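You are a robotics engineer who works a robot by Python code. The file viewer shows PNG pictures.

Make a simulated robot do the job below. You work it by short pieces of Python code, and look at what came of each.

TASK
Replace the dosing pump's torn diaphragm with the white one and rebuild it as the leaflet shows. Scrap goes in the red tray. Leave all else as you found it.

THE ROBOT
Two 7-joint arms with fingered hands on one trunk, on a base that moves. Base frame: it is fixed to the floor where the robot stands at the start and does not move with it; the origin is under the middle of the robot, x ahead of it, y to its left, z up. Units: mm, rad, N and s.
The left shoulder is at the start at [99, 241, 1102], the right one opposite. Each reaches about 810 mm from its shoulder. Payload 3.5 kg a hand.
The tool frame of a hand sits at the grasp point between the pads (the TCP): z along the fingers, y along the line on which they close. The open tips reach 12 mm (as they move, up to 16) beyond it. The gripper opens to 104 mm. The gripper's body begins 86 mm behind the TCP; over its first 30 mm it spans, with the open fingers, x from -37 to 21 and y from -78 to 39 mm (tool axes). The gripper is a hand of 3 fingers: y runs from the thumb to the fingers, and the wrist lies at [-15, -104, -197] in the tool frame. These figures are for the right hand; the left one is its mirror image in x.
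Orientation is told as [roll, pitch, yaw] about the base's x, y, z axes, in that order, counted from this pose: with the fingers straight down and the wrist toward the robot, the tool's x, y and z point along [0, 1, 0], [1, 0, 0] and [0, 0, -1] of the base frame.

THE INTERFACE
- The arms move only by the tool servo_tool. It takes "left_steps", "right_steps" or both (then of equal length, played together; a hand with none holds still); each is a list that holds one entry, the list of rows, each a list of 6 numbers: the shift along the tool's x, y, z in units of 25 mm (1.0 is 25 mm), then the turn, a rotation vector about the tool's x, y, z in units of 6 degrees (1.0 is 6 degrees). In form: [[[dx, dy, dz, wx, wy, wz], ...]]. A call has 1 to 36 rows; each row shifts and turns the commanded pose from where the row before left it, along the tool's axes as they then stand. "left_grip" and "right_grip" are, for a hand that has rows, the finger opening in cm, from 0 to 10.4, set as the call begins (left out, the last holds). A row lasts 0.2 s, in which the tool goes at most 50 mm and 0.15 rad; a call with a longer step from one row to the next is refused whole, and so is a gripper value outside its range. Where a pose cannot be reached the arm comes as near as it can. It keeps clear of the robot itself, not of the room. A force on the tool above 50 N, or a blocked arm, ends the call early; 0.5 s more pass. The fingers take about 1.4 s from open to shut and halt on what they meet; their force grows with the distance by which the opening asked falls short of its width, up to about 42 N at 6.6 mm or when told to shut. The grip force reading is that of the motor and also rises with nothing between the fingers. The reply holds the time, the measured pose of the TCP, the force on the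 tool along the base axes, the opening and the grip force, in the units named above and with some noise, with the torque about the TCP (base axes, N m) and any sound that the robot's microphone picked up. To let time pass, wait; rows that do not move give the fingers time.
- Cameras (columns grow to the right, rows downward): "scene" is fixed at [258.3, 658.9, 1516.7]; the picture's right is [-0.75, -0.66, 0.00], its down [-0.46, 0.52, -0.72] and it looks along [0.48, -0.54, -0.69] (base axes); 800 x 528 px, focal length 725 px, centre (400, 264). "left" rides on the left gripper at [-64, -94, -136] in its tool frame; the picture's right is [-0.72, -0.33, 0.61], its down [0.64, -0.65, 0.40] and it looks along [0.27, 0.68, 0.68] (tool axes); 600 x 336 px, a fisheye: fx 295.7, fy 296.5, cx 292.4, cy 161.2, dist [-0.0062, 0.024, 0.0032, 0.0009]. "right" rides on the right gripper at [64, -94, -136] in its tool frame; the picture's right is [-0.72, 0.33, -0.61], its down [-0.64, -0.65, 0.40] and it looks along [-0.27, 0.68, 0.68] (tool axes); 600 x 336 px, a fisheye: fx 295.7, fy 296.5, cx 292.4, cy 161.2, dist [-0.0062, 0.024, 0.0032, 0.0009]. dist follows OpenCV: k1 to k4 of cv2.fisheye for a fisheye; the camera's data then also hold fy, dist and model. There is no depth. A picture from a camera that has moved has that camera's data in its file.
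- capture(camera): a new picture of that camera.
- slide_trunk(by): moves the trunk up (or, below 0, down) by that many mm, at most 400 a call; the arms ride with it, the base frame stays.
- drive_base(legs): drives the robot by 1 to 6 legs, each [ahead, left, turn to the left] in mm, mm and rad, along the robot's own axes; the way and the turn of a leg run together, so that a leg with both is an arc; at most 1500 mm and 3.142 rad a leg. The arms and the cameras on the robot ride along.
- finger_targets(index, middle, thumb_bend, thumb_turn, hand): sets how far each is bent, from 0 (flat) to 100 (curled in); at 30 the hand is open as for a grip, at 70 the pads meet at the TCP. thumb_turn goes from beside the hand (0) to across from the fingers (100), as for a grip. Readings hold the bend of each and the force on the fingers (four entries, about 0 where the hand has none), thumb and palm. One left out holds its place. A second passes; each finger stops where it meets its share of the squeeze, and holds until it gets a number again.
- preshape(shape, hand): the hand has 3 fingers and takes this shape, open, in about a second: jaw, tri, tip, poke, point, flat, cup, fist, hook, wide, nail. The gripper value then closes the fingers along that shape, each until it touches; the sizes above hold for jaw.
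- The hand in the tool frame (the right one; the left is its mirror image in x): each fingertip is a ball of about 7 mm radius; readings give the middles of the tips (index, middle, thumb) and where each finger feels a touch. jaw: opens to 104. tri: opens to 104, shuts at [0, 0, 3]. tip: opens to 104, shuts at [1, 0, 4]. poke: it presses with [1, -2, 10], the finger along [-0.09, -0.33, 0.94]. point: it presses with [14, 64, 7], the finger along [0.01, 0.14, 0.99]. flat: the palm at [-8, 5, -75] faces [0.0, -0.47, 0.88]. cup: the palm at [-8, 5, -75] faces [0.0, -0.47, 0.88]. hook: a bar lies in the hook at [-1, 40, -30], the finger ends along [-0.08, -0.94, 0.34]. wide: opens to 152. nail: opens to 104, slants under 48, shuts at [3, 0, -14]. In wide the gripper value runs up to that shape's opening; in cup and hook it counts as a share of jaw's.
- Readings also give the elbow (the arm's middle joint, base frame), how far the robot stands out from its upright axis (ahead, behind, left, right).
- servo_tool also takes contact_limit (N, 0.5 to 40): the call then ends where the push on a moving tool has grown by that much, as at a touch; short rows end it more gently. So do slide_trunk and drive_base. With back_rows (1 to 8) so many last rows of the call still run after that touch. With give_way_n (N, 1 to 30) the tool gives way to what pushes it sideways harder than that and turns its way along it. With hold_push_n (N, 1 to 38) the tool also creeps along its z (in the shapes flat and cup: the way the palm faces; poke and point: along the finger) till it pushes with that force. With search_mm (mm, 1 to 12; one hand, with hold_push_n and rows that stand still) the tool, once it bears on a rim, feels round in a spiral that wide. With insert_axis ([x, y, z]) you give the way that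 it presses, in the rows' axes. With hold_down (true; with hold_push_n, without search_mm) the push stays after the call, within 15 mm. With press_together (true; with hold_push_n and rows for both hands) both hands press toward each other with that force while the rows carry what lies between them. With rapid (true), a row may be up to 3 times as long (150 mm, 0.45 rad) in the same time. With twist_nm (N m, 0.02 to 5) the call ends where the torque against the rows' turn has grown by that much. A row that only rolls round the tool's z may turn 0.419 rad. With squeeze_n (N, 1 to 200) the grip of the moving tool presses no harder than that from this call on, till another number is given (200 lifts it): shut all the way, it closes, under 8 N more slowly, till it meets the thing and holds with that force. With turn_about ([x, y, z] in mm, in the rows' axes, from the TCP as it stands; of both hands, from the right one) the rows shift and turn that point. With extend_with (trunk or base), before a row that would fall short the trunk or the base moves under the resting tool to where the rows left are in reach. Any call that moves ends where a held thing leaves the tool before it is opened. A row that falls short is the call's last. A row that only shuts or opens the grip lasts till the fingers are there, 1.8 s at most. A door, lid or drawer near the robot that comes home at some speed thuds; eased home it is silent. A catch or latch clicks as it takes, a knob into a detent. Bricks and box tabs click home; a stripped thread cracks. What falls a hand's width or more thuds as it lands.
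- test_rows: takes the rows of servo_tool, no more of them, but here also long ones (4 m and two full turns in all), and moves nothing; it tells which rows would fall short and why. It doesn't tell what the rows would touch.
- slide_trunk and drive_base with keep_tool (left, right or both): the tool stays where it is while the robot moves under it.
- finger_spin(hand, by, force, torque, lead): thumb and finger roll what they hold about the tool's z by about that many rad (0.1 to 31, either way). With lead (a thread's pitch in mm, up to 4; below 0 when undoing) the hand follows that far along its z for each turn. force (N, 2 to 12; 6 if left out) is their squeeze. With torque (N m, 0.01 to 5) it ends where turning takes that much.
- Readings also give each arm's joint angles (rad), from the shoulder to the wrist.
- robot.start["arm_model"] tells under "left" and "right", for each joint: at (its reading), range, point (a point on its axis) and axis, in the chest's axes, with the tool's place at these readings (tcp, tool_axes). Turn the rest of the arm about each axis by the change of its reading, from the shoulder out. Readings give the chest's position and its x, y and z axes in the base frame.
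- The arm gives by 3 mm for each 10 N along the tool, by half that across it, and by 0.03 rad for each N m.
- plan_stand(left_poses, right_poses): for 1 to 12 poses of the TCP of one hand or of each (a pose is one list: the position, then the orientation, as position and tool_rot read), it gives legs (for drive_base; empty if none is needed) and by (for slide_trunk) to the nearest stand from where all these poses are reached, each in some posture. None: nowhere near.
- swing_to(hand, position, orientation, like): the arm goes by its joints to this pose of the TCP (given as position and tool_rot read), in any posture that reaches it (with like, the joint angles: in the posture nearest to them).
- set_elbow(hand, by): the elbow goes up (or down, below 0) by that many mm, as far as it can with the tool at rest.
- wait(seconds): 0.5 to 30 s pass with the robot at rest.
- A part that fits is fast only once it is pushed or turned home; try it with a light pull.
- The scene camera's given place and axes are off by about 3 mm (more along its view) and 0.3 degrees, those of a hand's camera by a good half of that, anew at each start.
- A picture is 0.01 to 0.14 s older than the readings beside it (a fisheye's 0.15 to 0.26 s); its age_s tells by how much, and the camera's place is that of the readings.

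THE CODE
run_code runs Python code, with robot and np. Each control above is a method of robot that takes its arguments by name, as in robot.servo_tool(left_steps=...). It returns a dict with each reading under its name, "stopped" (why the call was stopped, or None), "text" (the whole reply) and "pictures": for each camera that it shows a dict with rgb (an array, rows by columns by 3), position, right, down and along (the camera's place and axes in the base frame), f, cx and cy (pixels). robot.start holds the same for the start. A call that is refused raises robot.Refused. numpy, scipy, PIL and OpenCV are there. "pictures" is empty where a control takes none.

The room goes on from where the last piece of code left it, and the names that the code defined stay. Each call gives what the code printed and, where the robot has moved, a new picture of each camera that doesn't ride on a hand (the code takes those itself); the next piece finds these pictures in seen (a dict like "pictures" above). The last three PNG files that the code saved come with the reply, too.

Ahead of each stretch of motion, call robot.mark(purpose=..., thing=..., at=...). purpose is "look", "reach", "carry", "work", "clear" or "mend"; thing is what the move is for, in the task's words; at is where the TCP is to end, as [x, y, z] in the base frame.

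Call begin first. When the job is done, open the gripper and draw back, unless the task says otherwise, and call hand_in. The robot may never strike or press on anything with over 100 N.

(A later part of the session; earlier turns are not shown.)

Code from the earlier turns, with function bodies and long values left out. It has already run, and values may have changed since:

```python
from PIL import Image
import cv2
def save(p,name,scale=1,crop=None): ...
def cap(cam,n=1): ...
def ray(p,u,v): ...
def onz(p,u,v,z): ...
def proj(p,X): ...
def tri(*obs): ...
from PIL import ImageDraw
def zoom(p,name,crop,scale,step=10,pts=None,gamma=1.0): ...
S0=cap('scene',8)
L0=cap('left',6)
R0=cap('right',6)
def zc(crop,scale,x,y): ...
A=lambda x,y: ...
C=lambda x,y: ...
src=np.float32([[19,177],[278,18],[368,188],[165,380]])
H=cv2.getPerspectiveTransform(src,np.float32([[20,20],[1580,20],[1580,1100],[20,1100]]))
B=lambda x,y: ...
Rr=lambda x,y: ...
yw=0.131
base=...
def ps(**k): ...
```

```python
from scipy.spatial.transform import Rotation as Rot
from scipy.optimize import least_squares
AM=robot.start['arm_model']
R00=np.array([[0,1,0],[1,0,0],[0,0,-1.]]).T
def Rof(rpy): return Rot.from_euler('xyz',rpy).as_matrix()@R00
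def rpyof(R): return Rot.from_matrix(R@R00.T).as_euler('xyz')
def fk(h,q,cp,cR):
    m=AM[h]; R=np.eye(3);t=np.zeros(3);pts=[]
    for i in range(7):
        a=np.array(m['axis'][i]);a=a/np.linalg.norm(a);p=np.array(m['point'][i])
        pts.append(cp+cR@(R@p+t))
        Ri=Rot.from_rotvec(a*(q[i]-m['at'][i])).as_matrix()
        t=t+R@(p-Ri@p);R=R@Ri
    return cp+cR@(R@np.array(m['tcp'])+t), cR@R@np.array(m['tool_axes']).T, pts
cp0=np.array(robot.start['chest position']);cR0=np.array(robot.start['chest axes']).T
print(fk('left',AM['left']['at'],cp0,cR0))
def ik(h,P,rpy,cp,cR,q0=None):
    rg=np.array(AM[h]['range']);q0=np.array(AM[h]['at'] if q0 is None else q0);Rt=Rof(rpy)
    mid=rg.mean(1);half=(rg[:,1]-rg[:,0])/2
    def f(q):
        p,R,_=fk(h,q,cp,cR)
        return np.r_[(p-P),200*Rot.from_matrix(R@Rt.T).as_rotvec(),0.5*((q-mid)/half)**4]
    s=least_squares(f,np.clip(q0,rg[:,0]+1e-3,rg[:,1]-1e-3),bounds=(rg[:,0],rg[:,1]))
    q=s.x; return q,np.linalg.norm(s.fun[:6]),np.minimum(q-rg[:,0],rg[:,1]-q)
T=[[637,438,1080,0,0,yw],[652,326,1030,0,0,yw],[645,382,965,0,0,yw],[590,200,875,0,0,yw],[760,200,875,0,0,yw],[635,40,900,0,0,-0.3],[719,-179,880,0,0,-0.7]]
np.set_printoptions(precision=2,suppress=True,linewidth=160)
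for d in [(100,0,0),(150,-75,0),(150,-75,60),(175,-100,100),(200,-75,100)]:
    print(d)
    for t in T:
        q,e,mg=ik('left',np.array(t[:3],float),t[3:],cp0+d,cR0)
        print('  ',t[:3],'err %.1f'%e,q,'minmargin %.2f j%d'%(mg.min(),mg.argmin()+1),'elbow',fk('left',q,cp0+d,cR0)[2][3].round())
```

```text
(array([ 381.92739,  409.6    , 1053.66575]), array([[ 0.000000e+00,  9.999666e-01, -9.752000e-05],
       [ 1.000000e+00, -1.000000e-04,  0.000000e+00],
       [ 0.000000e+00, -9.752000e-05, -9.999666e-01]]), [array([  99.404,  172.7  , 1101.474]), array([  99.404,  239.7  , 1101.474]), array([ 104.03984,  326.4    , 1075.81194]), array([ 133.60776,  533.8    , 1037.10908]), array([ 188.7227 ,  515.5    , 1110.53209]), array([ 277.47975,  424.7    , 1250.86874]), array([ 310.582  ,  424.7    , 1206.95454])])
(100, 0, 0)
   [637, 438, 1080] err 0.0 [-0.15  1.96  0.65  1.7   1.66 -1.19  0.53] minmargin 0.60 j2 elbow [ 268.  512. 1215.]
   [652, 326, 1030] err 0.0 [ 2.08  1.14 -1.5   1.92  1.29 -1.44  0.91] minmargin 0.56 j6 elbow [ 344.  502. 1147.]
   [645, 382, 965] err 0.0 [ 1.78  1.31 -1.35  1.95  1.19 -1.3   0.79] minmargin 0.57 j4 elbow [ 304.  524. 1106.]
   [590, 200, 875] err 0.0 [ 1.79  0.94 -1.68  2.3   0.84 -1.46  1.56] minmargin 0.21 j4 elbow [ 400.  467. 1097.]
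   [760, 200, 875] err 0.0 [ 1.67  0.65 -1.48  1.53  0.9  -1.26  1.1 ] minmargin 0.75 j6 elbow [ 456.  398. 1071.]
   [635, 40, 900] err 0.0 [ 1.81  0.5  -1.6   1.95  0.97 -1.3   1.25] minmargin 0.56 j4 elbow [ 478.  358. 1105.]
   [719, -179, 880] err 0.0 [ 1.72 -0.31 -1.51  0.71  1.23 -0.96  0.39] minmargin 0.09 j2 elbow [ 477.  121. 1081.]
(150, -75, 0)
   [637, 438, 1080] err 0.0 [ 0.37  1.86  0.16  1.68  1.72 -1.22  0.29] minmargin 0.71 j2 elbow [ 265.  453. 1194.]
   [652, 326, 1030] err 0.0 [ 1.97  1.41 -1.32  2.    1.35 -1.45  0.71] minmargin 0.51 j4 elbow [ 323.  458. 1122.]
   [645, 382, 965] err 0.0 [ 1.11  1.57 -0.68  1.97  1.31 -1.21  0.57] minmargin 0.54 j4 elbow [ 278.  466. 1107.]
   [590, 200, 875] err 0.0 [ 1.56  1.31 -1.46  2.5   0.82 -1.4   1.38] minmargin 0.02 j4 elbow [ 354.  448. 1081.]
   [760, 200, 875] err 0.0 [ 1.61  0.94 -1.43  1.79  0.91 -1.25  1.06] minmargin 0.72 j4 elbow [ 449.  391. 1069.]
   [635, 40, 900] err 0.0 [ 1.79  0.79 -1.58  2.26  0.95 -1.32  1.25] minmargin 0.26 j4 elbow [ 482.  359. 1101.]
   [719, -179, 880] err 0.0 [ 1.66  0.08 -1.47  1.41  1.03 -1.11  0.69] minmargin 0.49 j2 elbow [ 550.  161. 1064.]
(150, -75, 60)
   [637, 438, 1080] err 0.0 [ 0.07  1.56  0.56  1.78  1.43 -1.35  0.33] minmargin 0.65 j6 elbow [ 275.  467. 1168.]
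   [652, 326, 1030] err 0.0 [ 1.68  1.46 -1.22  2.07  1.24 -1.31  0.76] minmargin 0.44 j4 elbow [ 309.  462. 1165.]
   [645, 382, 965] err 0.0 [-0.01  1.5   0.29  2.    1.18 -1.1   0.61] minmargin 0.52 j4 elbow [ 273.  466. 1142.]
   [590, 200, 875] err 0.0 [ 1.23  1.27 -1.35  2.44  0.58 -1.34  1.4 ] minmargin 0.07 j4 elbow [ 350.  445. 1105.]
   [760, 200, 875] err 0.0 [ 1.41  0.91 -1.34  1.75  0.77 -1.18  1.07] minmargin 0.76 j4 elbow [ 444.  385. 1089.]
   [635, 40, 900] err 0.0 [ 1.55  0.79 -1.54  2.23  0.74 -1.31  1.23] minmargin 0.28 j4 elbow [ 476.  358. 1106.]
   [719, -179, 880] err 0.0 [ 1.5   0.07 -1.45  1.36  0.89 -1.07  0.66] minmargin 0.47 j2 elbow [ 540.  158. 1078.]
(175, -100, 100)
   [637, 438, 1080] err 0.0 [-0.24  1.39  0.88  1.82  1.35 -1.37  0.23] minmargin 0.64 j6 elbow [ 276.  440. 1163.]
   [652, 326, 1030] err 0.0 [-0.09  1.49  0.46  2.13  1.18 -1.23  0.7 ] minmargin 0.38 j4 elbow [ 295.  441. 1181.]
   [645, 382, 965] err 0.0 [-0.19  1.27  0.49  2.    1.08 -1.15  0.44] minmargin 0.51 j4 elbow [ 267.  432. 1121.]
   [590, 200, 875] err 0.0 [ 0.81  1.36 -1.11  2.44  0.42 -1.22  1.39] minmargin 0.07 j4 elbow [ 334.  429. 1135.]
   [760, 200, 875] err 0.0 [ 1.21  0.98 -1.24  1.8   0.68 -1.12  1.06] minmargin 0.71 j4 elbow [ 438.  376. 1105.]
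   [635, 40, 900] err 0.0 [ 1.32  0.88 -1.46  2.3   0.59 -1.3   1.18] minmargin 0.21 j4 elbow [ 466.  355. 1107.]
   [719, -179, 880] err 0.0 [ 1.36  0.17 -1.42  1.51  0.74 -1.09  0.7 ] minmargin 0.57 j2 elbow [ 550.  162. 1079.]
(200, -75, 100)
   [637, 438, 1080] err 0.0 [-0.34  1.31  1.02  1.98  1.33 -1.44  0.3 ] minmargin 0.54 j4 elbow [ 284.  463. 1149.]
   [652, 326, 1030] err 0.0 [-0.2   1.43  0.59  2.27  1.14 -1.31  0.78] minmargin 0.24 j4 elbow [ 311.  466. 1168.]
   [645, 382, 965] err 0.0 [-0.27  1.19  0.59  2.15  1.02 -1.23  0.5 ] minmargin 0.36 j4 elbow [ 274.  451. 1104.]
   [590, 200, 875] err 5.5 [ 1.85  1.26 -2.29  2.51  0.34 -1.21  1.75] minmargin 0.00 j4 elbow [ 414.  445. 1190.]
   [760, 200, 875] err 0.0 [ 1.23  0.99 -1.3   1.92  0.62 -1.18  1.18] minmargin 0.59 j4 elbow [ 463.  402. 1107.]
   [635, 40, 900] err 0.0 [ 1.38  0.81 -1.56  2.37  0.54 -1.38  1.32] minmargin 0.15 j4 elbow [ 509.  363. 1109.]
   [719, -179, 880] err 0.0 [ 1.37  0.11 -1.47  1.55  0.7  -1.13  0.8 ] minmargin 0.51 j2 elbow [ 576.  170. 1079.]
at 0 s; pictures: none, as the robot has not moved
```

```python
from scipy.spatial.transform import Slerp
ST={}
def upd(r):
    ST.update({k:v for k,v in r.items() if k not in('pictures','text')}); return r
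def pose(h='left',n=4):
    rs=[robot.capture(camera=h) for _ in range(n)]
    if h+'_position' not in rs[0]: rs=[ST]
    return np.mean([r[h+'_position'] for r in rs],0),np.mean([r[h+'_tool_rot'] for r in rs],0)
def brief(r,h='left'):
    upd(r)
    print('t',r.get('t'),'stop:',r.get('stopped'),'| P',r[h+'_position'],'rot',r[h+'_tool_rot'],'F',r[h+'_wrist_force'],'T',r[h+'_ft_torque'],'gap',r[h+'_finger_gap'],'gf',r[h+'_finger_force'],'\n    tips',r[h+'_fingertips'],'ff',r[h+'_finger forces'])
    known=('t:','left_','right_','trunk travel','robot x','stands out','chest ')
    for l in r['text'].split('\n'):
        if l.strip() and (not l.startswith(known) or 'touch' in l or 'mean' in l or 'feel' in l): print('    >',l)
    return r
def path(P0,rpy0,way,vmax=40,acc=14,blend=30,vend=3,n=None):
    """way: list of (P, rpy or None); returns sampled poses on a rounded path"""
    Ps=[np.array(P0,float)];Rs=[Rof(rpy0)]
    for P,rp in way:
        Ps.append(np.array(P,float));Rs.append(Rs[-1] if rp is None else Rof(rp))
    seg=[max(np.linalg.norm(Ps[i+1]-Ps[i]),330*Rot.from_matrix(Rs[i].T@Rs[i+1]).magnitude(),1e-3) for i in range(len(Ps)-1)]
    cs=np.r_[0,np.cumsum(seg)];L=cs[-1]
    sl=Slerp(cs,Rot.from_matrix(np.array(Rs)))
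    lin=lambda s:np.array([np.interp(s,cs,[p[k] for p in Ps]) for k in range(3)])
    bl=blend if isinstance(blend,(list,tuple)) else [blend]*(len(Ps)-2)
    def pos(s):
        for i in range(1,len(Ps)-1):
            b=min(bl[i-1],seg[i-1]*(0.5 if i>1 else 1),seg[i]*(0.5 if i<len(Ps)-2 else 1))
            if b>0 and abs(s-cs[i])<b:
                t=(s-cs[i]+b)/(2*b); return (1-t)**2*lin(cs[i]-b)+2*t*(1-t)*Ps[i]+t*t*lin(cs[i]+b)
        return lin(s)
    g=np.linspace(0,L,400)
    v=np.minimum(vmax,np.minimum(np.sqrt(vend**2+2*acc*g),np.sqrt(vend**2+2*acc*0.7*(L-g))))
    tt=np.r_[0,np.cumsum(np.diff(g)/((v[1:]+v[:-1])/2))]
    N=n or max(1,int(np.ceil(tt[-1])))
    ss=np.interp(np.linspace(0,tt[-1],N+1),tt,g); ss[-1]=L
    return [(pos(s),sl(min(s,L)).as_matrix()) for s in ss]
def torows(ps):
    return [list(np.r_[Ra.T@(pb-pa)/25,Rot.from_matrix(Ra.T@Rb).as_rotvec()/np.radians(6)]) for (pa,Ra),(pb,Rb) in zip(ps[:-1],ps[1:])]
r=robot.capture(camera='left'); print(r.keys()); print(r['text'][:600])
robot.mark(purpose='reach',thing='left thumb nut of the dosing pump',at=[640,437,1070])
r=brief(robot.drive_base(legs=[[130,-55,0]]))
print(r['text'])
r=brief(robot.preshape(shape='tip',hand='left'))
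L1=cap('left',6); save(L1,'a.png',2)
```

```text
dict_keys(['stopped', 'text', 'taken', 'pictures'])
taken
t 1.6 stop: None | P [511.8, 354.1, 1052.8] rot [0.0, 0.001, -0.005] F [0.0, -0.5, 0.9] T [0.03, 0.05, 0.04] gap 103.5 gf 0.1 
    tips [[-6.2, 58.0, 3.2], [10.9, 59.1, 3.9], [0.1, -59.2, 1.9]] ff [0.0, 0.1, 0.0, 0.0, 0.0, 0.0]
t: 1.6
left_position: [511.8, 354.1, 1052.8]
left_tool_rot: [0.0, 0.001, -0.005]
left_wrist_force: [0.0, -0.5, 0.9]
left_ft_torque: [0.03, 0.05, 0.04]
left_finger_gap: 103.5
left_finger_force: 0.1
left_shape: jaw
left_bend: [30.0, 30.0, 30.0, 97.0]
left_finger forces: [0.0, 0.1, 0.0, 0.0, 0.0, 0.0]
left_fingertips: [[-6.2, 58.0, 3.2], [10.9, 59.1, 3.9], [0.1, -59.2, 1.9]]
left_joint angles: [0.4, 1.279, 0.682, 2.272, 1.492, -1.887, 0.529]
left_elbow: [263.2, 478.4, 1036.0]
right_position: [592.8, 30.0, 1128.4]
right_tool_rot: [0.001, 0.0, -0.003]
right_wrist_force: [-0.3, -0.9, -0.7]
right_ft_torque: [-0.03, -0.01, 0.03]
right_finger_gap: 103.8
right_finger_force: 0.0
right_shape: jaw
right_bend: [30.0, 30.0, 30.0, 97.0]
right_finger forces: [0.0, 0.1, 0.0, 0.0, 0.0, 0.0]
right_fingertips: [[5.0, 57.0, 2.7], [-10.3, 59.3, 4.8], [0.3, -58.8, 2.0]]
right_joint angles: [2.215, -0.068, -1.244, 1.497, -1.831, 1.887, -1.655]
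right_elbow: [495.6, -249.4, 1232.1]
trunk travel left (down, up): [-200.0, 554.0]
robot x, y, heading: [127.8, -53.8, -0.002]
stands out: [541.0, 240.0, 605.0, 297.0]
chest position: [207.6, -54.0, 1107.5]
chest axes: [[0.9751, -0.0034, -0.2217], [0.0035, 1.0, 0.0001], [0.2217, -0.0008, 0.9751]]
t 2.5 stop: None | P [511.9, 353.9, 1053.0] rot [0.0, 0.001, -0.005] F [0.6, 0.2, 0.3] T [-0.01, -0.01, 0.0] gap 97.6 gf 0.2 
    tips [[0.8, 57.9, 2.3], [8.9, -2.7, -44.8], [0.1, -59.2, 1.9]] ff [0.1, 0.0, 0.0, 0.0, 0.1, 0.0]
at 4 s; pictures: scene, a.png
```

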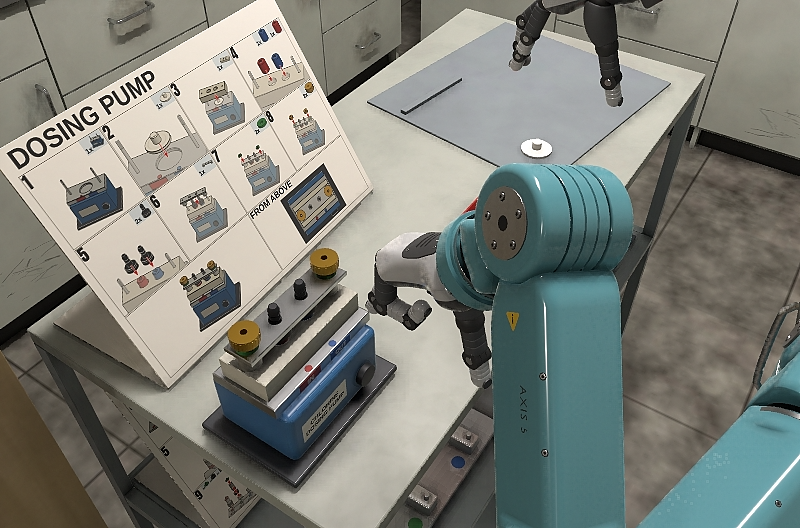

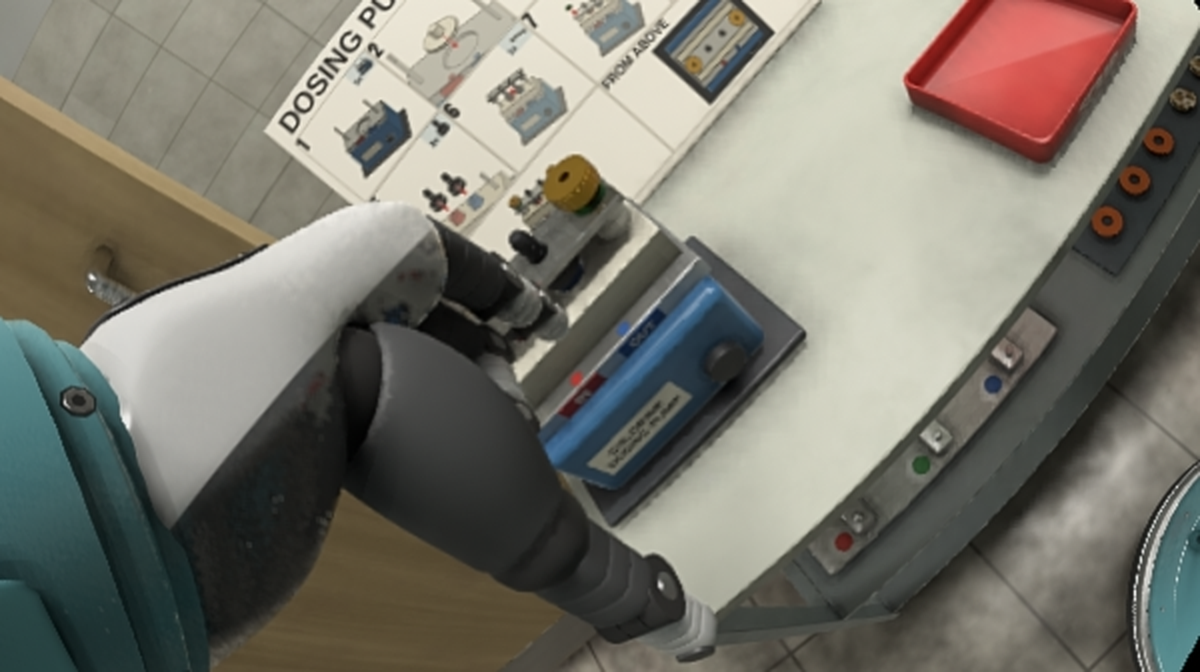

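```python
R1=cap('right',6); S1=cap('scene',4)
save(R1,'b.png',2)
zoom(L1,'a.png',(230,60,420,270),6)
ps_=[robot.capture(camera='left')['pictures']['left'] for _ in range(6)]
for p in ps_: print(p['position'],np.round(p['along'],4).tolist())
```

```text
[ 417.2  289.4 1189.6] [0.6847, 0.2685, -0.6776]
[ 417.2  289.4 1189.6] [0.6847, 0.2685, -0.6776]
[ 417.2  289.5 1189.6] [0.6847, 0.2685, -0.6776]
[ 417.2  289.4 1189.6] [0.6847, 0.2685, -0.6776]
[ 417.2  289.5 1189.6] [0.6847, 0.2685, -0.6776]
[ 417.2  289.5 1189.6] [0.6847, 0.2685, -0.6776]
at 10 s; pictures: b.png, a.png
```

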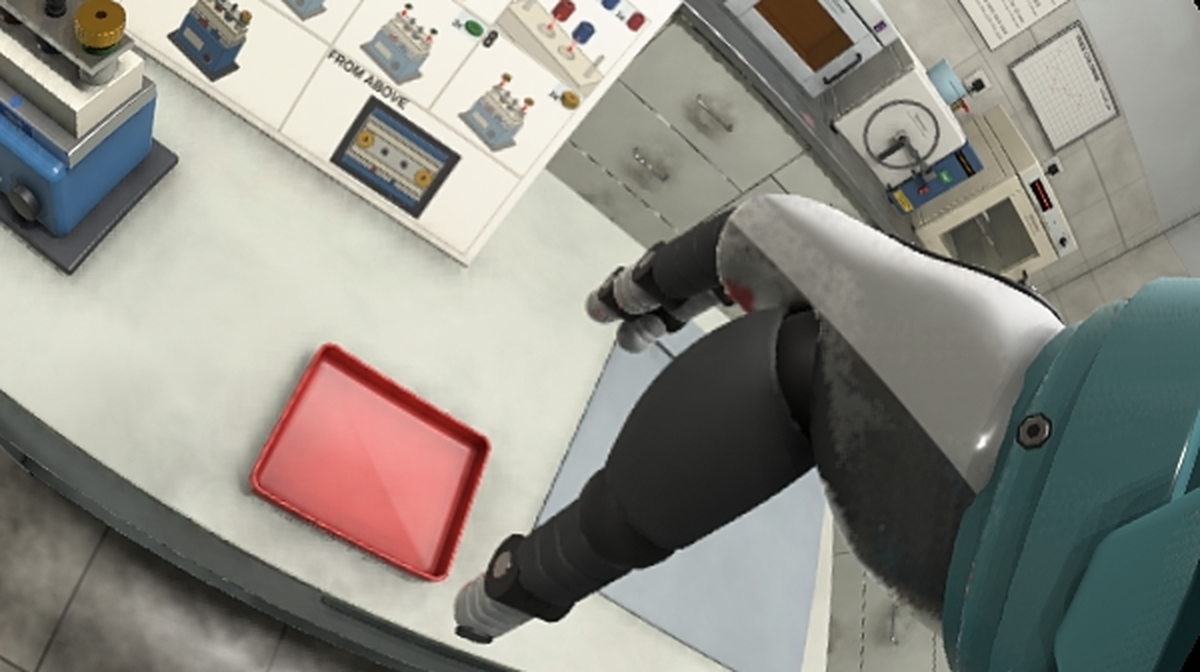

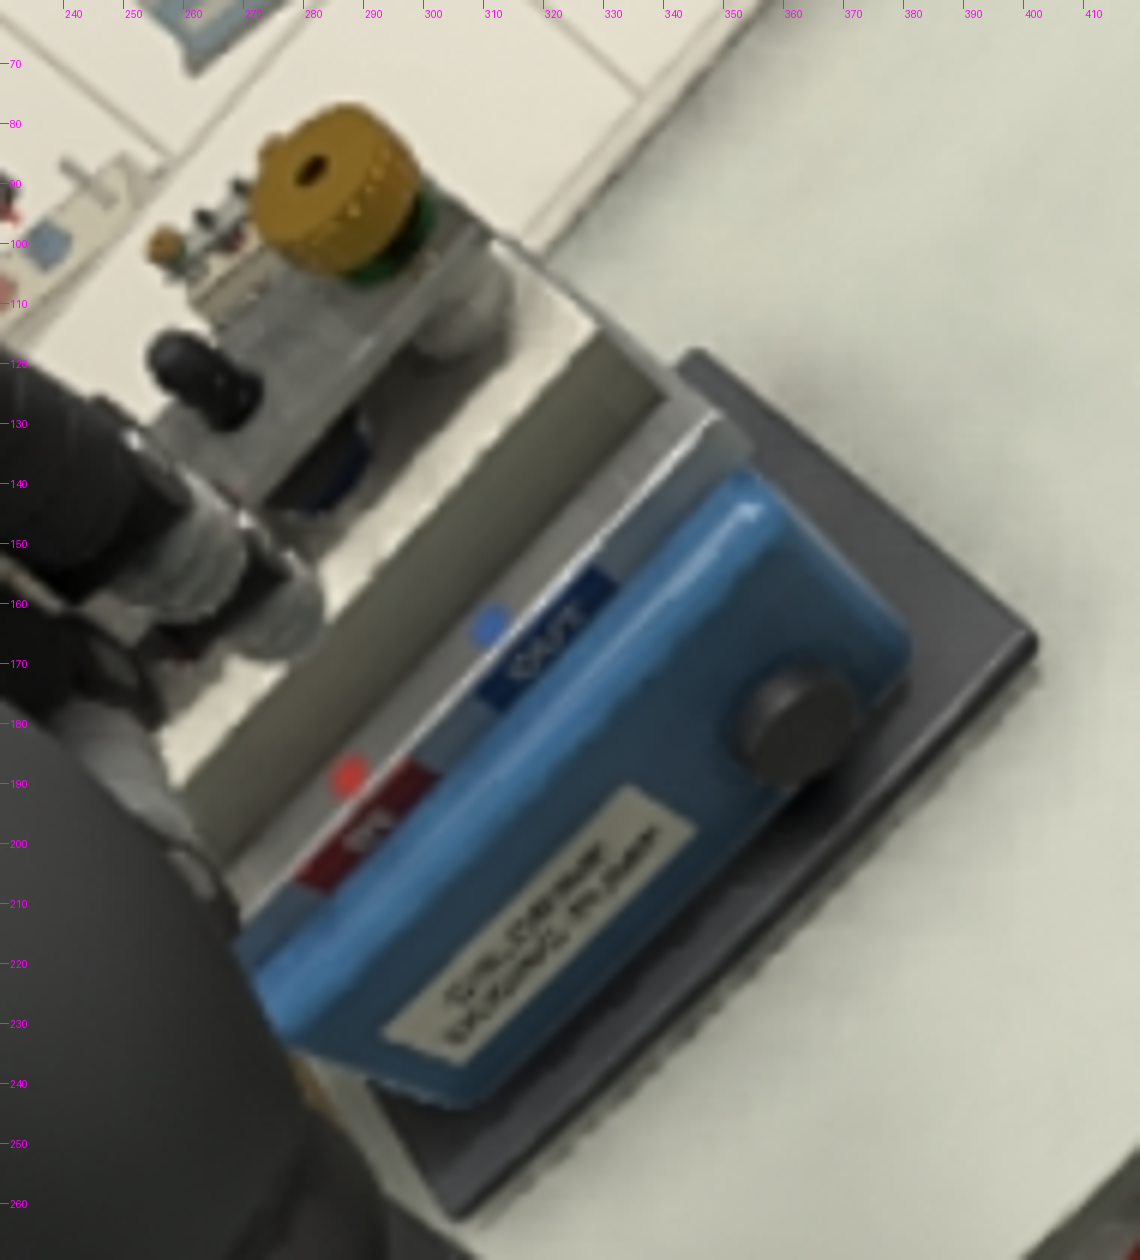

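```python
D=lambda x,y:(L1,*zc((230,60),6,x,y)); E=lambda x,y:(R1,*zc((0,0),2,x,y))
for p in (S0,S1): p['cam']='scene'
for p in (L0,L1): p['cam']='left'
for p in (R0,R1): p['cam']='right'
OBS={'nutL':[A(267,509),C(213,479)],
'nutR':[A(670,137),C(560,96),D(312,171),E(97,14)],
'nozL':[A(414,378),C(337,351)],
'nozR':[A(547,256),C(453,227),D(171,350)],
'red':[A(593,692),C(586,572),Rr(245,73),D(349,776)],
'blue':[A(712,565),C(697,449),Rr(319,127),D(490,626),E(16,102)],
'baseFL':[A(527,1272),C(680,1014),Rr(51,195),D(456,1206)],
'baseFR':[A(1032,680),C(1148,502),Rr(366,424),D(1034,632),E(68,268)],
'baseBR':[Rr(531,254),D(697,348),E(178,157)],
'headFR':[A(838,316),C(774,212),Rr(455,152),D(599,329),E(75,109)],
'plateFR':[A(893,410),C(868,277),D(718,414),Rr(427,220)],
'trayBL':[B(305,853),Rr(818,571),E(329,346),(L1,907/2,79/2)],
'trayBR':[B(488,660),Rr(1066,742),E(487,441)],
'trayFR':[B(741,757),Rr(1010,953),E(441,577),(L1,1135/2,8/2)],
'trayFL':[B(573,972),Rr(712,778),E(253,478),(L1,1047/2,142/2)],
'leaf':[B(80,665),Rr(1003,455),E(467,262)],
'fa1':[(S0,306,243),Rr(783,273),E(331,159),(L1,711/2,103/2),C(926,68)],
}
CAL={c:np.zeros(6) for c in('scene','left','right')}
def corr(p,cal=None):
    x=(cal or CAL)[p['cam']]; M=np.stack([p['right'],p['down'],p['along']],1)
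    U,_,Vt=np.linalg.svd(M);M=U@Vt
    q=dict(p);q['position']=p['position']+M@x[:3];M=M@Rot.from_rotvec(x[3:]).as_matrix()
    q['right'],q['down'],q['along']=M.T; return q
def BA(verbose=True):
    names=list(OBS);X0=np.array([tri(*OBS[n])[0] for n in names])
    sig=np.r_[[3,3,4],[.005]*3,[1.7]*3,[.003]*3,[1.7]*3,[.003]*3]
    def f(z):
        cal={c:z[6*i:6*i+6]*sig[6*i:6*i+6] for i,c in enumerate(('scene','left','right'))};X=z[18:].reshape(-1,3);cache={};res=[z[:18]]
        for n,x in zip(names,X):
            for p,u,v in OBS[n]:
                if id(p) not in cache: cache[id(p)]=corr(p,cal)
                res.append((proj(cache[id(p)],x)[0]-(u,v))/0.5)
        return np.concatenate(res)
    s=least_squares(f,np.r_[np.zeros(18),X0.ravel()],loss='soft_l1',f_scale=2)
    for i,c in enumerate(('scene','left','right')): CAL[c]=s.x[6*i:6*i+6]*sig[6*i:6*i+6]; print(c,CAL[c][:3],np.degrees(CAL[c][3:]))
    PT={}
    for n,x in zip(names,s.x[18:].reshape(-1,3)):
        PT[n]=x
        if verbose: print(n,x.round(1),[round(float(np.linalg.norm(proj(corr(p),x)[0]-(u,v))),1) for p,u,v in OBS[n]])
    return PT
PT=BA()
```

```text
scene [-0.27  1.65 -3.24] [ 0.12 -0.94  0.12]
left [ 1.21 -1.87  3.43] [-0.19 -0.13 -0.46]
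right [ 0.04  0.2  -4.37] [ 0.2   0.05 -0.17]
nutL [ 652.2  442.9 1028. ] [0.1, 0.2]
nutR [ 667.9  328.3 1028.6] [0.3, 0.5, 0.1, 0.3]
nozL [ 658.9  403.2 1025.4] [0.1, 0.2]
nozR [ 663.3  365.8 1025.7] [0.8, 0.6, 0.5]
red [624.1 399.3 957.8] [0.2, 0.3, 0.4, 0.5]
blue [629.9 361.6 957.6] [0.2, 0.2, 0.1, 0.6, 0.4]
baseFL [587.4 463.  864.9] [0.3, 0.9, 1.1, 0.4]
baseFR [610.8 288.7 868.8] [0.5, 1.1, 0.4, 0.3, 0.5]
baseBR [739.6 307.8 864.8] [0.6, 0.3, 0.2]
headFR [642.2 311.4 982.7] [0.4, 0.2, 1.4, 0.2, 1.1]
plateFR [632.7 306.2 957.5] [0.6, 1.3, 0.3, 0.7]
trayBL [700.8 110.1 878.4] [0.7, 0.4, 0.5, 0.3]
trayBR [721.8 -30.3 877.9] [0.2, 0.5, 0.3]
trayFR [611.1 -48.1 875.9] [0.4, 0.2, 0.8, 0.4]
trayFL [588.1  95.9 879.6] [0.5, 0.6, 0.5, 1.6]
leaf [862.   66.4 862. ] [1.0, 0.4, 1.5]
fa1 [837.8 218.8 872.6] [0.6, 0.1, 0.9, 0.6, 0.1]
at 10 s; pictures: none, as the robot has not moved
```

```python
def camM(p):
    M=np.stack([p['right'],p['down'],p['along']],1);U,_,Vt=np.linalg.svd(M);return U@Vt
TC={'left':[], 'right':[]}
def learn(h,p,r):
    R=Rof(r[h+'_tool_rot']);TC[h].append((R.T@(p['position']-np.array(r[h+'_position'])),R.T@camM(p)))
for h,p0,p1 in (('left',L0,L1),('right',R0,R1)):
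    learn(h,p0,robot.start);learn(h,p1,ST)
    for t,M in TC[h]: print(h,t,M.T.round(3).tolist())
def toolof(p,h='left'):
    t=np.mean([a for a,b in TC[h]],0);M=Rot.from_matrix(np.array([b for a,b in TC[h]])).mean().as_matrix()
    R=camM(p)@M.T;return p['position']-R@t,rpyof(R)
def pose(h='left'):
    return toolof(robot.capture(camera=h)['pictures'][h],h)
print(pose('left'),pose('right'))
YW=0.137
P,rp=pose('left');Pr,rpr=pose('right')
pl=path(P,rp,[((590,338,1085),(0,0,YW*0.6)),((664,328,1068),(0,0,YW))],vmax=35,n=15)
pr=path(Pr,rpr,[((530,-410,1110),(0,0,0))],vmax=45,n=15)
rl,rr=torows(pl),torows(pr)
print(np.abs(rr).max(0))
print(robot.test_rows(left_steps=[rl],right_steps=[rr])['text'])
```

```text
left [ -66.97  -94.93 -134.07] [[-0.718, -0.327, 0.614], [0.642, -0.652, 0.404], [0.268, 0.685, 0.678]]
left [ -64.97  -94.51 -136.54] [[-0.719, -0.323, 0.615], [0.64, -0.654, 0.404], [0.272, 0.684, 0.677]]
right [  64.31  -94.3  -134.11] [[-0.719, 0.326, -0.614], [-0.641, -0.653, 0.404], [-0.269, 0.684, 0.678]]
right [  64.16  -92.59 -135.74] [[-0.719, 0.324, -0.615], [-0.64, -0.653, 0.404], [-0.271, 0.684, 0.677]]
(array([ 512.03,  355.29, 1054.28]), array([ 0.,  0., -0.])) (array([ 593.82,   29.58, 1129.63]), array([ 0., -0., -0.]))
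[1.58 0.23 0.07 0.   0.   0.  ]
every row is in reach
left fingertips at the last pose, as now bent (base frame): [[721.0, 335.0, 1065.0], [658.0, 335.0, 1114.0], [604.0, 319.0, 1065.0]]
right fingertips at the last pose, as now bent (base frame): [[588.0, -404.0, 1106.0], [589.0, -421.0, 1105.0], [471.0, -410.0, 1107.0]]
at 13 s; pictures: scene
```

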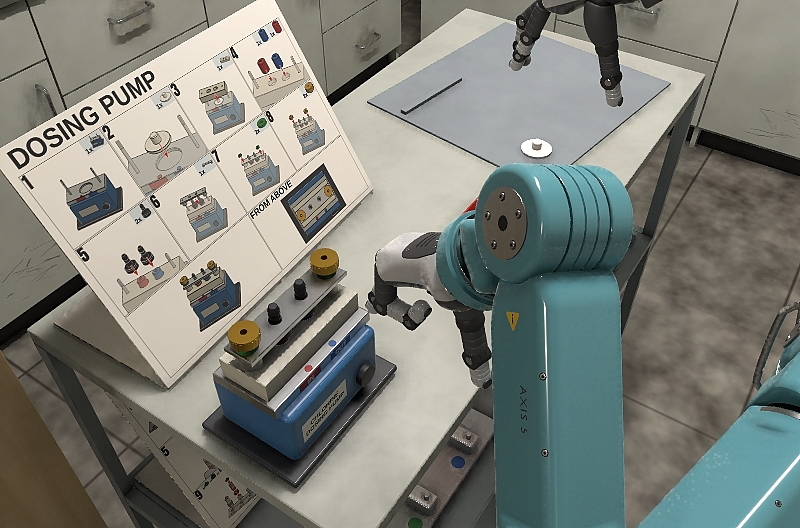

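```python
TNOM={'left':np.array([-64.,-94,-136]),'right':np.array([64.,-94,-136])}
MNOM={'left':np.array([[-0.719,-0.325,0.614],[0.641,-0.653,0.404],[0.270,0.684,0.678]]).T,'right':np.array([[-0.719,0.325,-0.614],[-0.641,-0.653,0.404],[-0.270,0.684,0.678]]).T}
for h in MNOM:
    U,_,Vt=np.linalg.svd(MNOM[h]);MNOM[h]=U@Vt
def toolof(p,h='left'):
    R=camM(p)@MNOM[h].T;return p['position']-R@TNOM[h],rpyof(R)
_cap=cap
def cap(cam,n=3):
    p=_cap(cam,n);p['cam']=cam;return p
robot.mark(purpose='reach',thing='right thumb nut of the dosing pump',at=[666,328,1026])
r=brief(robot.servo_tool(left_steps=[rl],right_steps=[rr],left_grip=5.2))
print(r['pictures'].keys())
L2=cap('left',4);print(toolof(L2)[0],toolof(L2)[1].round(4).tolist(), r['left_joint angles'],r['chest position'])
save(L2,'a.png',2)
```

```text
t 16.6 stop: None | P [663.6, 325.6, 1067.8] rot [-0.003, 0.003, 0.136] F [1.0, -0.9, 0.2] T [0.03, 0.03, 0.02] gap 50.9 gf 0.0 
    tips [[0.1, 33.1, 3.8], [9.4, -4.0, -47.2], [-0.1, -34.1, 2.7]] ff [0.0, 0.0, 0.1, 0.0, 0.0, 0.0]
    > left joints allow a turn about the tool's z of: [2.094, -1.745]
    > right joints allow a turn about the tool's z of: [1.047, -0.524]
dict_keys([])
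[ 663.9   323.48 1066.68] [-0.003, 0.0024, 0.1345] [-0.103, 2.079, 0.548, 1.854, 1.66, -1.093, 0.747] [208.7, -55.3, 1105.4]
at 17 s; pictures: scene, a.png
```

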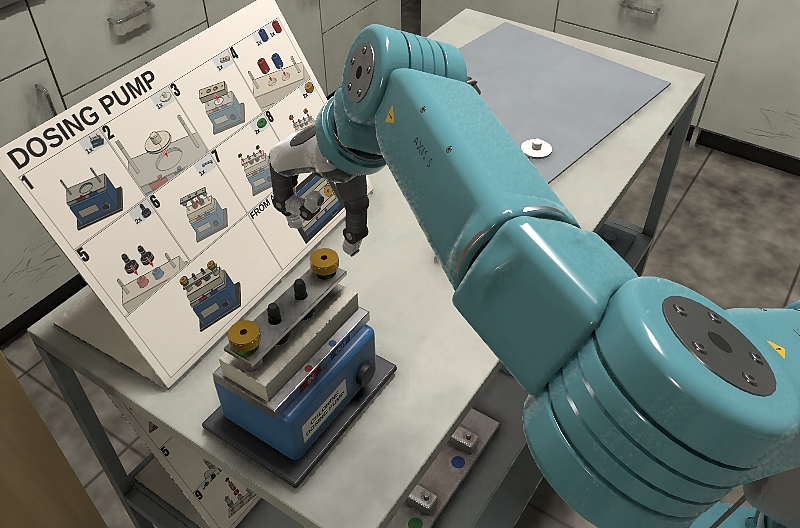

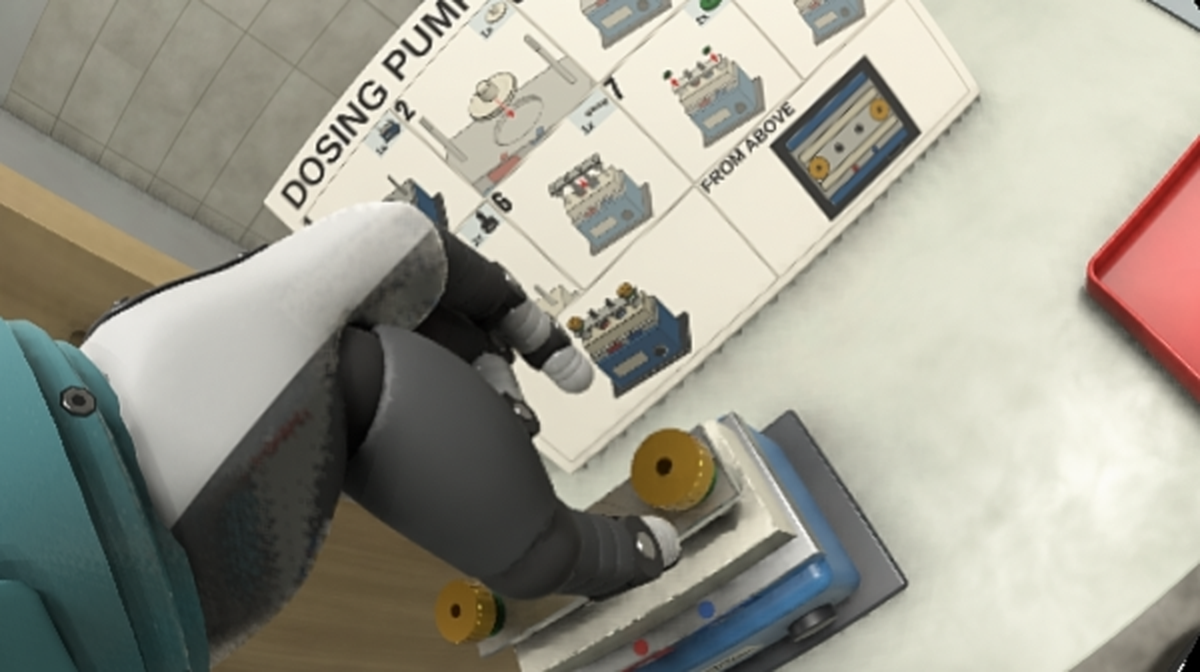

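```python
S2=cap('scene',4)
def tipsw(r,P,rp,h='left'): return np.array(r[h+'_fingertips'])@Rof(rp).T+P
P,rp=toolof(L2);tw=tipsw(r,P,rp)
zoom(L2,'a.png',(200,150,470,336),5,pts=proj(corr(L2),tw))
zoom(S2,'b.png',(250,160,400,310),7,pts=proj(corr(S2),tw))
zoom(L2,'c.png',(330,0,600,200),4)
```

```text
at 17 s; pictures: a.png, b.png, c.png
```

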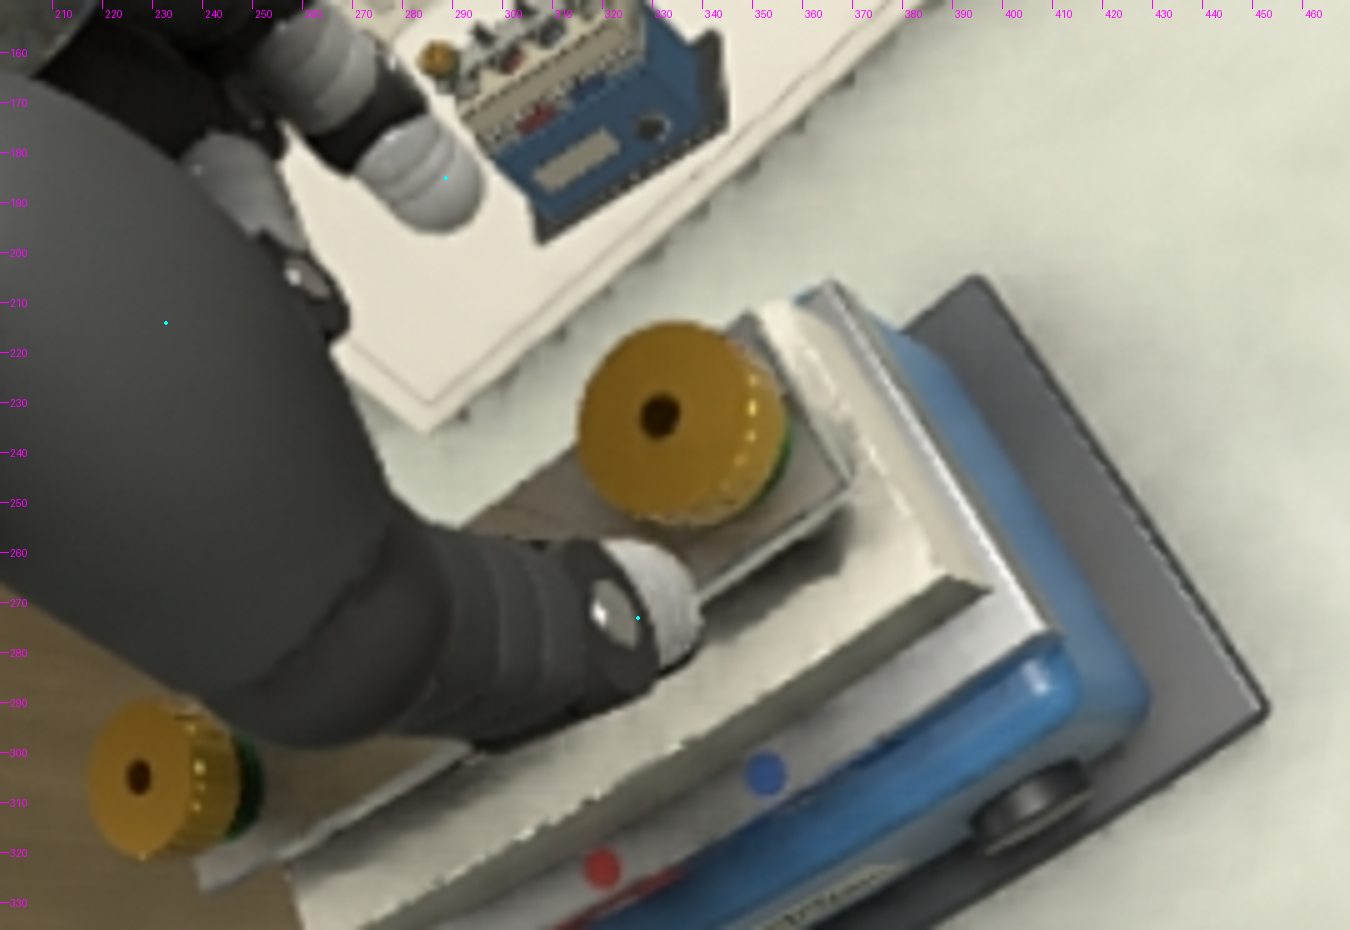

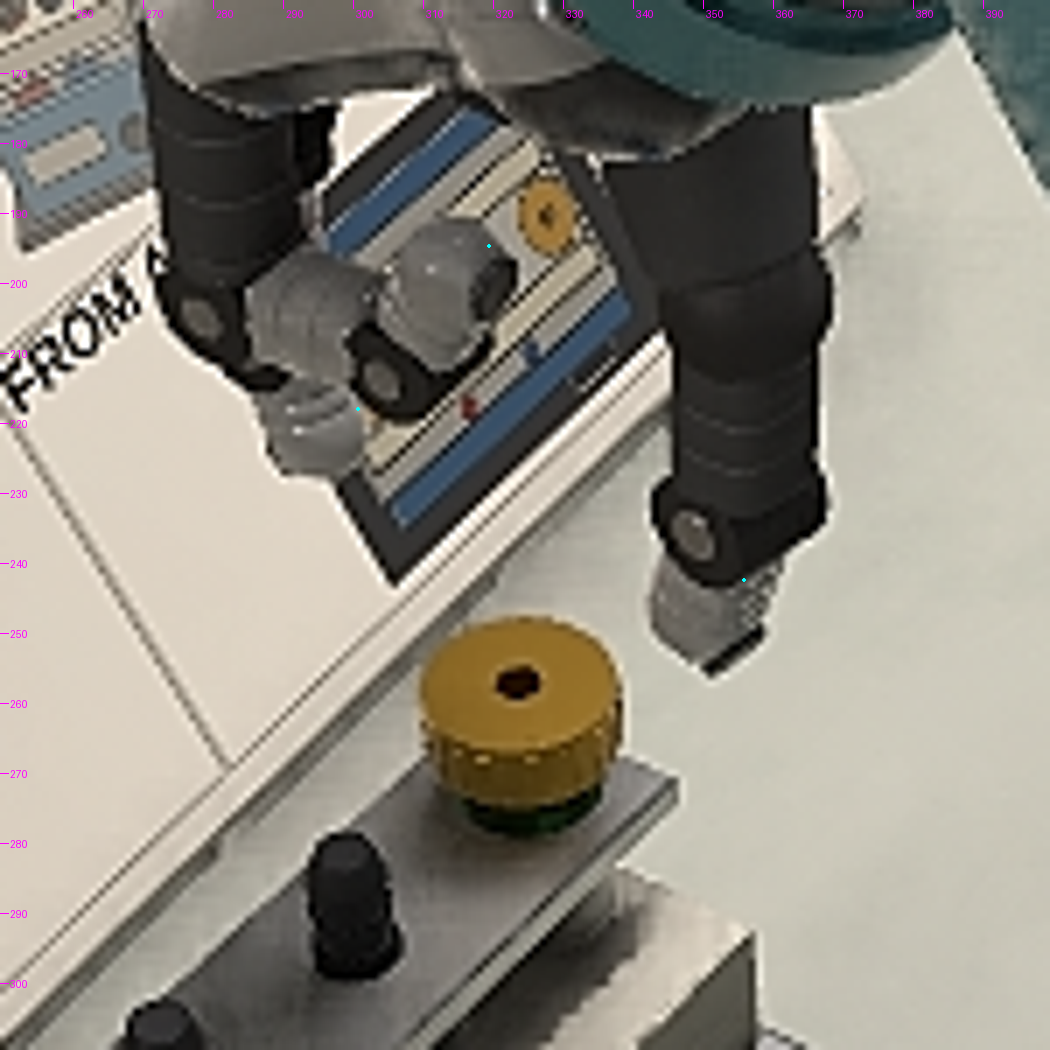

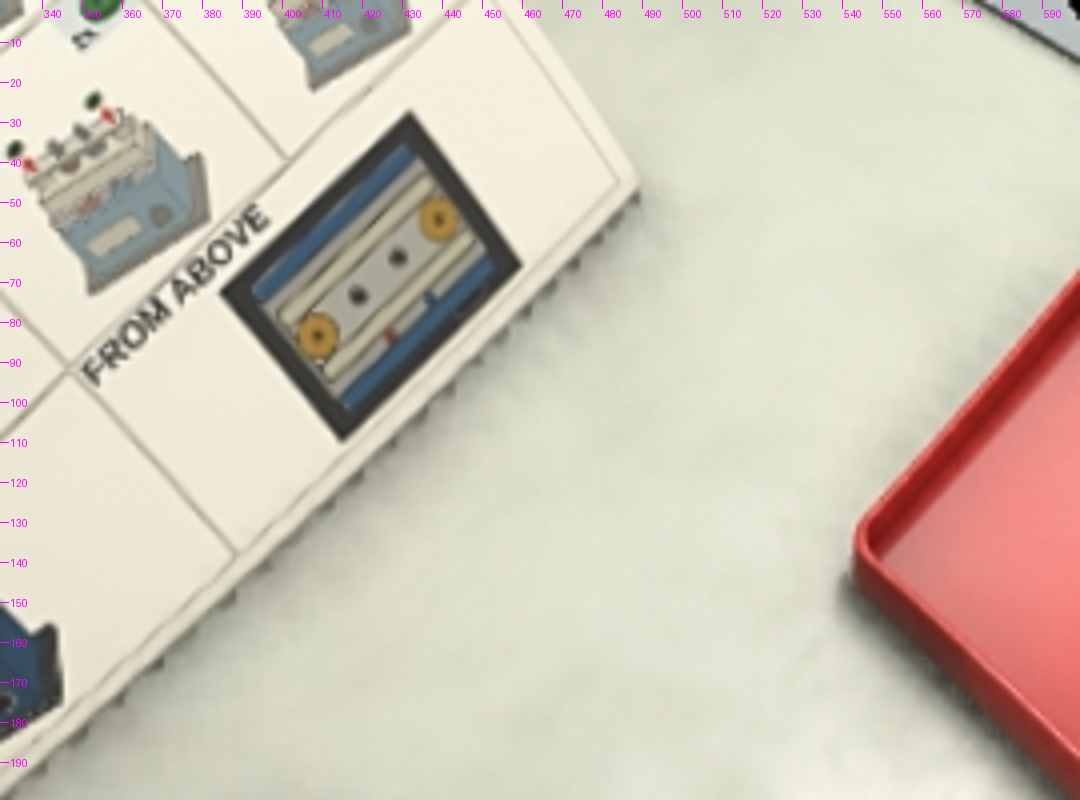

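```python
F=lambda x,y:(L2,*zc((200,150),5,x,y)); G=lambda x,y:(S0,*zc((250,160),7,x,y)); Hh=lambda x,y:(L2,*zc((330,0),4,x,y))
OBS['nutR']+= [F(660,416)]; OBS['nutL']+=[F(139,777)]; OBS['red']+=[F(602,868)]; OBS['blue']+=[F(766,774)]
OBS['baseFR']+=[F(1263,708)]; OBS['baseBR']+=[F(977,276)]; OBS['headFR']+=[F(945,574)]; OBS['plateFR']+=[F(1047,632)]
OBS['fa1'][0]=G(394,585); OBS['fa1']+=[Hh(342,441)]; OBS['trayBL']+=[Hh(861,535)]
OBS['fa2']=[Hh(521,265),Rr(928,379),E(417,217),(L1,775/2,33/2)]
OBS['fa3']=[Hh(409,111),Rr(1008,277),E(462,154)]
OBS['fa4']=[Hh(220,291),Rr(863,168),E(373,95),(L1,654/2,40/2)]
KNOWN=[(G(315,425),tw[0]+[0,1,0.5],1.5),(G(706,622),tw[2]+[0,1,0.5],1.5),(F(436,187),tw[0],0.7)]
def BA(verbose=True):
    names=list(OBS);X0=np.array([tri(*OBS[n])[0] for n in names])
    views={}
    for n in names:
        for p,u,v in OBS[n]:
            if p['cam']!='scene': views.setdefault(id(p),len(views))
    sig=np.r_[[3,3,4],[.005]*3,[1.7]*3,[.003]*3,[1.7]*3,[.003]*3];nv=len(views);vs=np.r_[[0.8]*3,[0.001]*3]
    def cams(z):
        cal={c:z[6*i:6*i+6]*sig[6*i:6*i+6] for i,c in enumerate(('scene','left','right'))};cache={}
        def get(p):
            if id(p) not in cache:
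                c=cal[p['cam']]
                if id(p) in views: c=c+z[18+6*views[id(p)]:24+6*views[id(p)]]*vs
                cache[id(p)]=corr(p,{p['cam']:c})
            return cache[id(p)]
        return cal,get
    def f(z):
        cal,get=cams(z);X=z[18+6*nv:].reshape(-1,3);res=[z[:18+6*nv]]
        for n,x in zip(names,X):
            for p,u,v in OBS[n]: res.append((proj(get(p),x)[0]-(u,v))/0.5)
        for (p,u,v),x,s in KNOWN: res.append((proj(corr(p,cal),x)[0]-(u,v))/s)
        return np.concatenate(res)
    s=least_squares(f,np.r_[np.zeros(18+6*nv),X0.ravel()],loss='soft_l1',f_scale=2)
    cal,get=cams(s.x)
    for c in cal: CAL[c]=cal[c]; print(c,CAL[c][:3],np.degrees(CAL[c][3:]))
    print('views',(s.x[18:18+6*nv].reshape(-1,6)*vs)[:,:3].round(1).tolist())
    PT={}
    for n,x in zip(names,s.x[18+6*nv:].reshape(-1,3)):
        PT[n]=x
        if verbose: print(n,x.round(1),[round(float(np.linalg.norm(proj(get(p),x)[0]-(u,v))),1) for p,u,v in OBS[n]])
    print('known',[(proj(corr(p),x)[0]-(u,v)).round(1).tolist() for (p,u,v),x,s_ in KNOWN])
    return PT
PT=BA()
```

```text
scene [-0.75 -0.83 -0.36] [ 0.1  -0.6   0.32]
left [ 1.92 -2.56  1.39] [ 0.03  0.07 -0.09]
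right [ 1.    1.44 -3.62] [-0.09  0.03  0.  ]
views [[-0.3, -0.2, 0.1], [-0.4, 0.5, -0.2], [0.9, -1.0, 0.5], [-0.5, 0.8, 0.1], [0.7, -0.4, -0.8]]
nutL [ 651.3  438.2 1029.3] [0.1, 0.3, 0.2]
nutR [ 666.8  323.6 1029.4] [0.2, 0.1, 0.1, 0.9, 0.4]
nozL [ 657.4  398.9 1027.1] [0.2, 0.3]
nozR [ 662.   361.3 1026.9] [0.7, 0.5, 0.3]
red [623.1 395.  959.5] [0.3, 0.2, 0.5, 0.2, 0.1]
blue [628.4 357.4 959.4] [0.1, 0.1, 0.2, 0.3, 0.9, 0.3]
baseFL [586.7 458.7 867.1] [0.2, 0.4, 0.9, 0.4]
baseFR [609.2 284.9 870.6] [0.4, 0.9, 0.7, 0.5, 0.5, 0.5]
baseBR [735.1 302.3 868.9] [0.2, 0.4, 0.1, 0.1]
headFR [640.6 307.2 984.1] [0.4, 0.4, 0.9, 0.1, 0.7, 0.1]
plateFR [630.4 302.  959.6] [0.8, 1.0, 0.3, 0.5, 0.8]
trayBL [696.5 107.2 881.7] [0.7, 0.3, 0.7, 0.2, 0.2]
trayBR [715.3 -31.  882.7] [0.1, 0.4, 0.2]
trayFR [605.9 -48.3 880.3] [0.3, 0.4, 0.4, 0.5]
trayFL [584.7  93.8 882.9] [0.2, 0.5, 0.6, 1.9]
leaf [855.8  63.  865.3] [0.7, 0.4, 0.9]
fa1 [833.7 214.2 874.8] [0.3, 0.2, 0.3, 0.3, 0.1, 0.3]
fa2 [852.6 122.3 872. ] [0.4, 0.3, 0.4, 0.5]
fa3 [884.6 128.5 932.7] [0.1, 0.5, 0.5]
fa4 [864.5 219.1 935.3] [1.1, 0.4, 0.5, 3.8]
known [[0.8, 0.3], [0.4, -3.3], [0.1, 0.0]]
at 17 s; pictures: none, as the robot has not moved
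```

```python
def circ(c,r,z,n=48): 
    a=np.linspace(0,2*np.pi,n+1);return np.stack([c[0]+r*np.cos(a),c[1]+r*np.sin(a),np.full(n+1,z)],1)
def over(p,name,crop,scale,curves,gamma=0.8,ret=False):
    a=(255*(p['rgb']/255.)**gamma).astype(np.uint8)
    im=Image.fromarray(a).crop(crop); im=im.resize((int(im.width*scale),int(im.height*scale)),Image.BICUBIC);d=ImageDraw.Draw(im);q=corr(p)
    cols=[(0,255,255),(255,0,255),(255,255,0),(255,80,80),(255,255,255),(0,255,0)]
    for i,c in enumerate(curves):
        uv=(proj(q,c)+0.5-crop[:2])*scale
        if len(uv)==1: x,y=uv[0];d.ellipse([x-2,y-2,x+2,y+2],fill=cols[i%6])
        else:
            for x,y in uv: d.ellipse([x-.8,y-.8,x+.8,y+.8],fill=cols[i%6])
    if name: im.save(name)
    return im
def around(p,X,w,h=None):
    u,v=proj(corr(p),X)[0];h=h or w;return (int(u-w),int(v-h),int(u+w),int(v+h))
def hcat(ims,name):
    W=sum(i.width for i in ims);Hh_=max(i.height for i in ims);o=Image.new('RGB',(W,Hh_));x=0
    for i in ims:o.paste(i,(x,0));x+=i.width
    o.save(name)
NR,NL=PT['nutR'],PT['nutL'];PC=(NR+NL)/2;ax=(NL-NR)/np.linalg.norm(NL-NR);ax[2]=0;YW=np.arctan2(-ax[0],ax[1]);fw=np.array([np.cos(YW),np.sin(YW),0]);print(PC,YW)
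def W(a,b,z): return np.array([PC[0],PC[1],0])+a*fw+b*ax+[0,0,z]
def rect(w,l,z,c=None,n=25):
    c=PC if c is None else c;cs=[(-w,-l),(-w,l),(w,l),(w,-l),(-w,-l)];o=[]
    for (a,b),(a2,b2) in zip(cs[:-1],cs[1:]):
        for t in np.linspace(0,1,n): o.append(np.array([c[0],c[1],z])+(a+(a2-a)*t)*fw+(b+(b2-b)*t)*ax)
    return np.array(o)
cv=[circ(NR,14,1029.4),circ(NR,14,1017.4),circ(NR,11,1007),rect(14,70,1007),rect(26,70,984),circ(NL,14,1029.4),circ(NL,14,1017.4),circ(NL,11,1007)]
hcat([over(S0,None,around(S0,NR-[0,0,20],35),9,cv),over(L1,None,around(L1,NR-[0,0,20],35),9,cv)],'a.png')
hcat([over(S0,None,around(S0,NL-[0,0,20],35),9,cv),over(L0,None,around(L0,NR-[0,0,20],25),12.6,cv)],'b.png')
hcat([over(L2,None,around(L2,NL-[0,0,20],35),9,cv),over(R1,None,around(R1,NR-[0,0,20],25),12.6,cv)],'c.png')
```

```text
[ 659.06  380.93 1029.35] 0.1350314753915002
at 17 s; pictures: a.png, b.png, c.png
```

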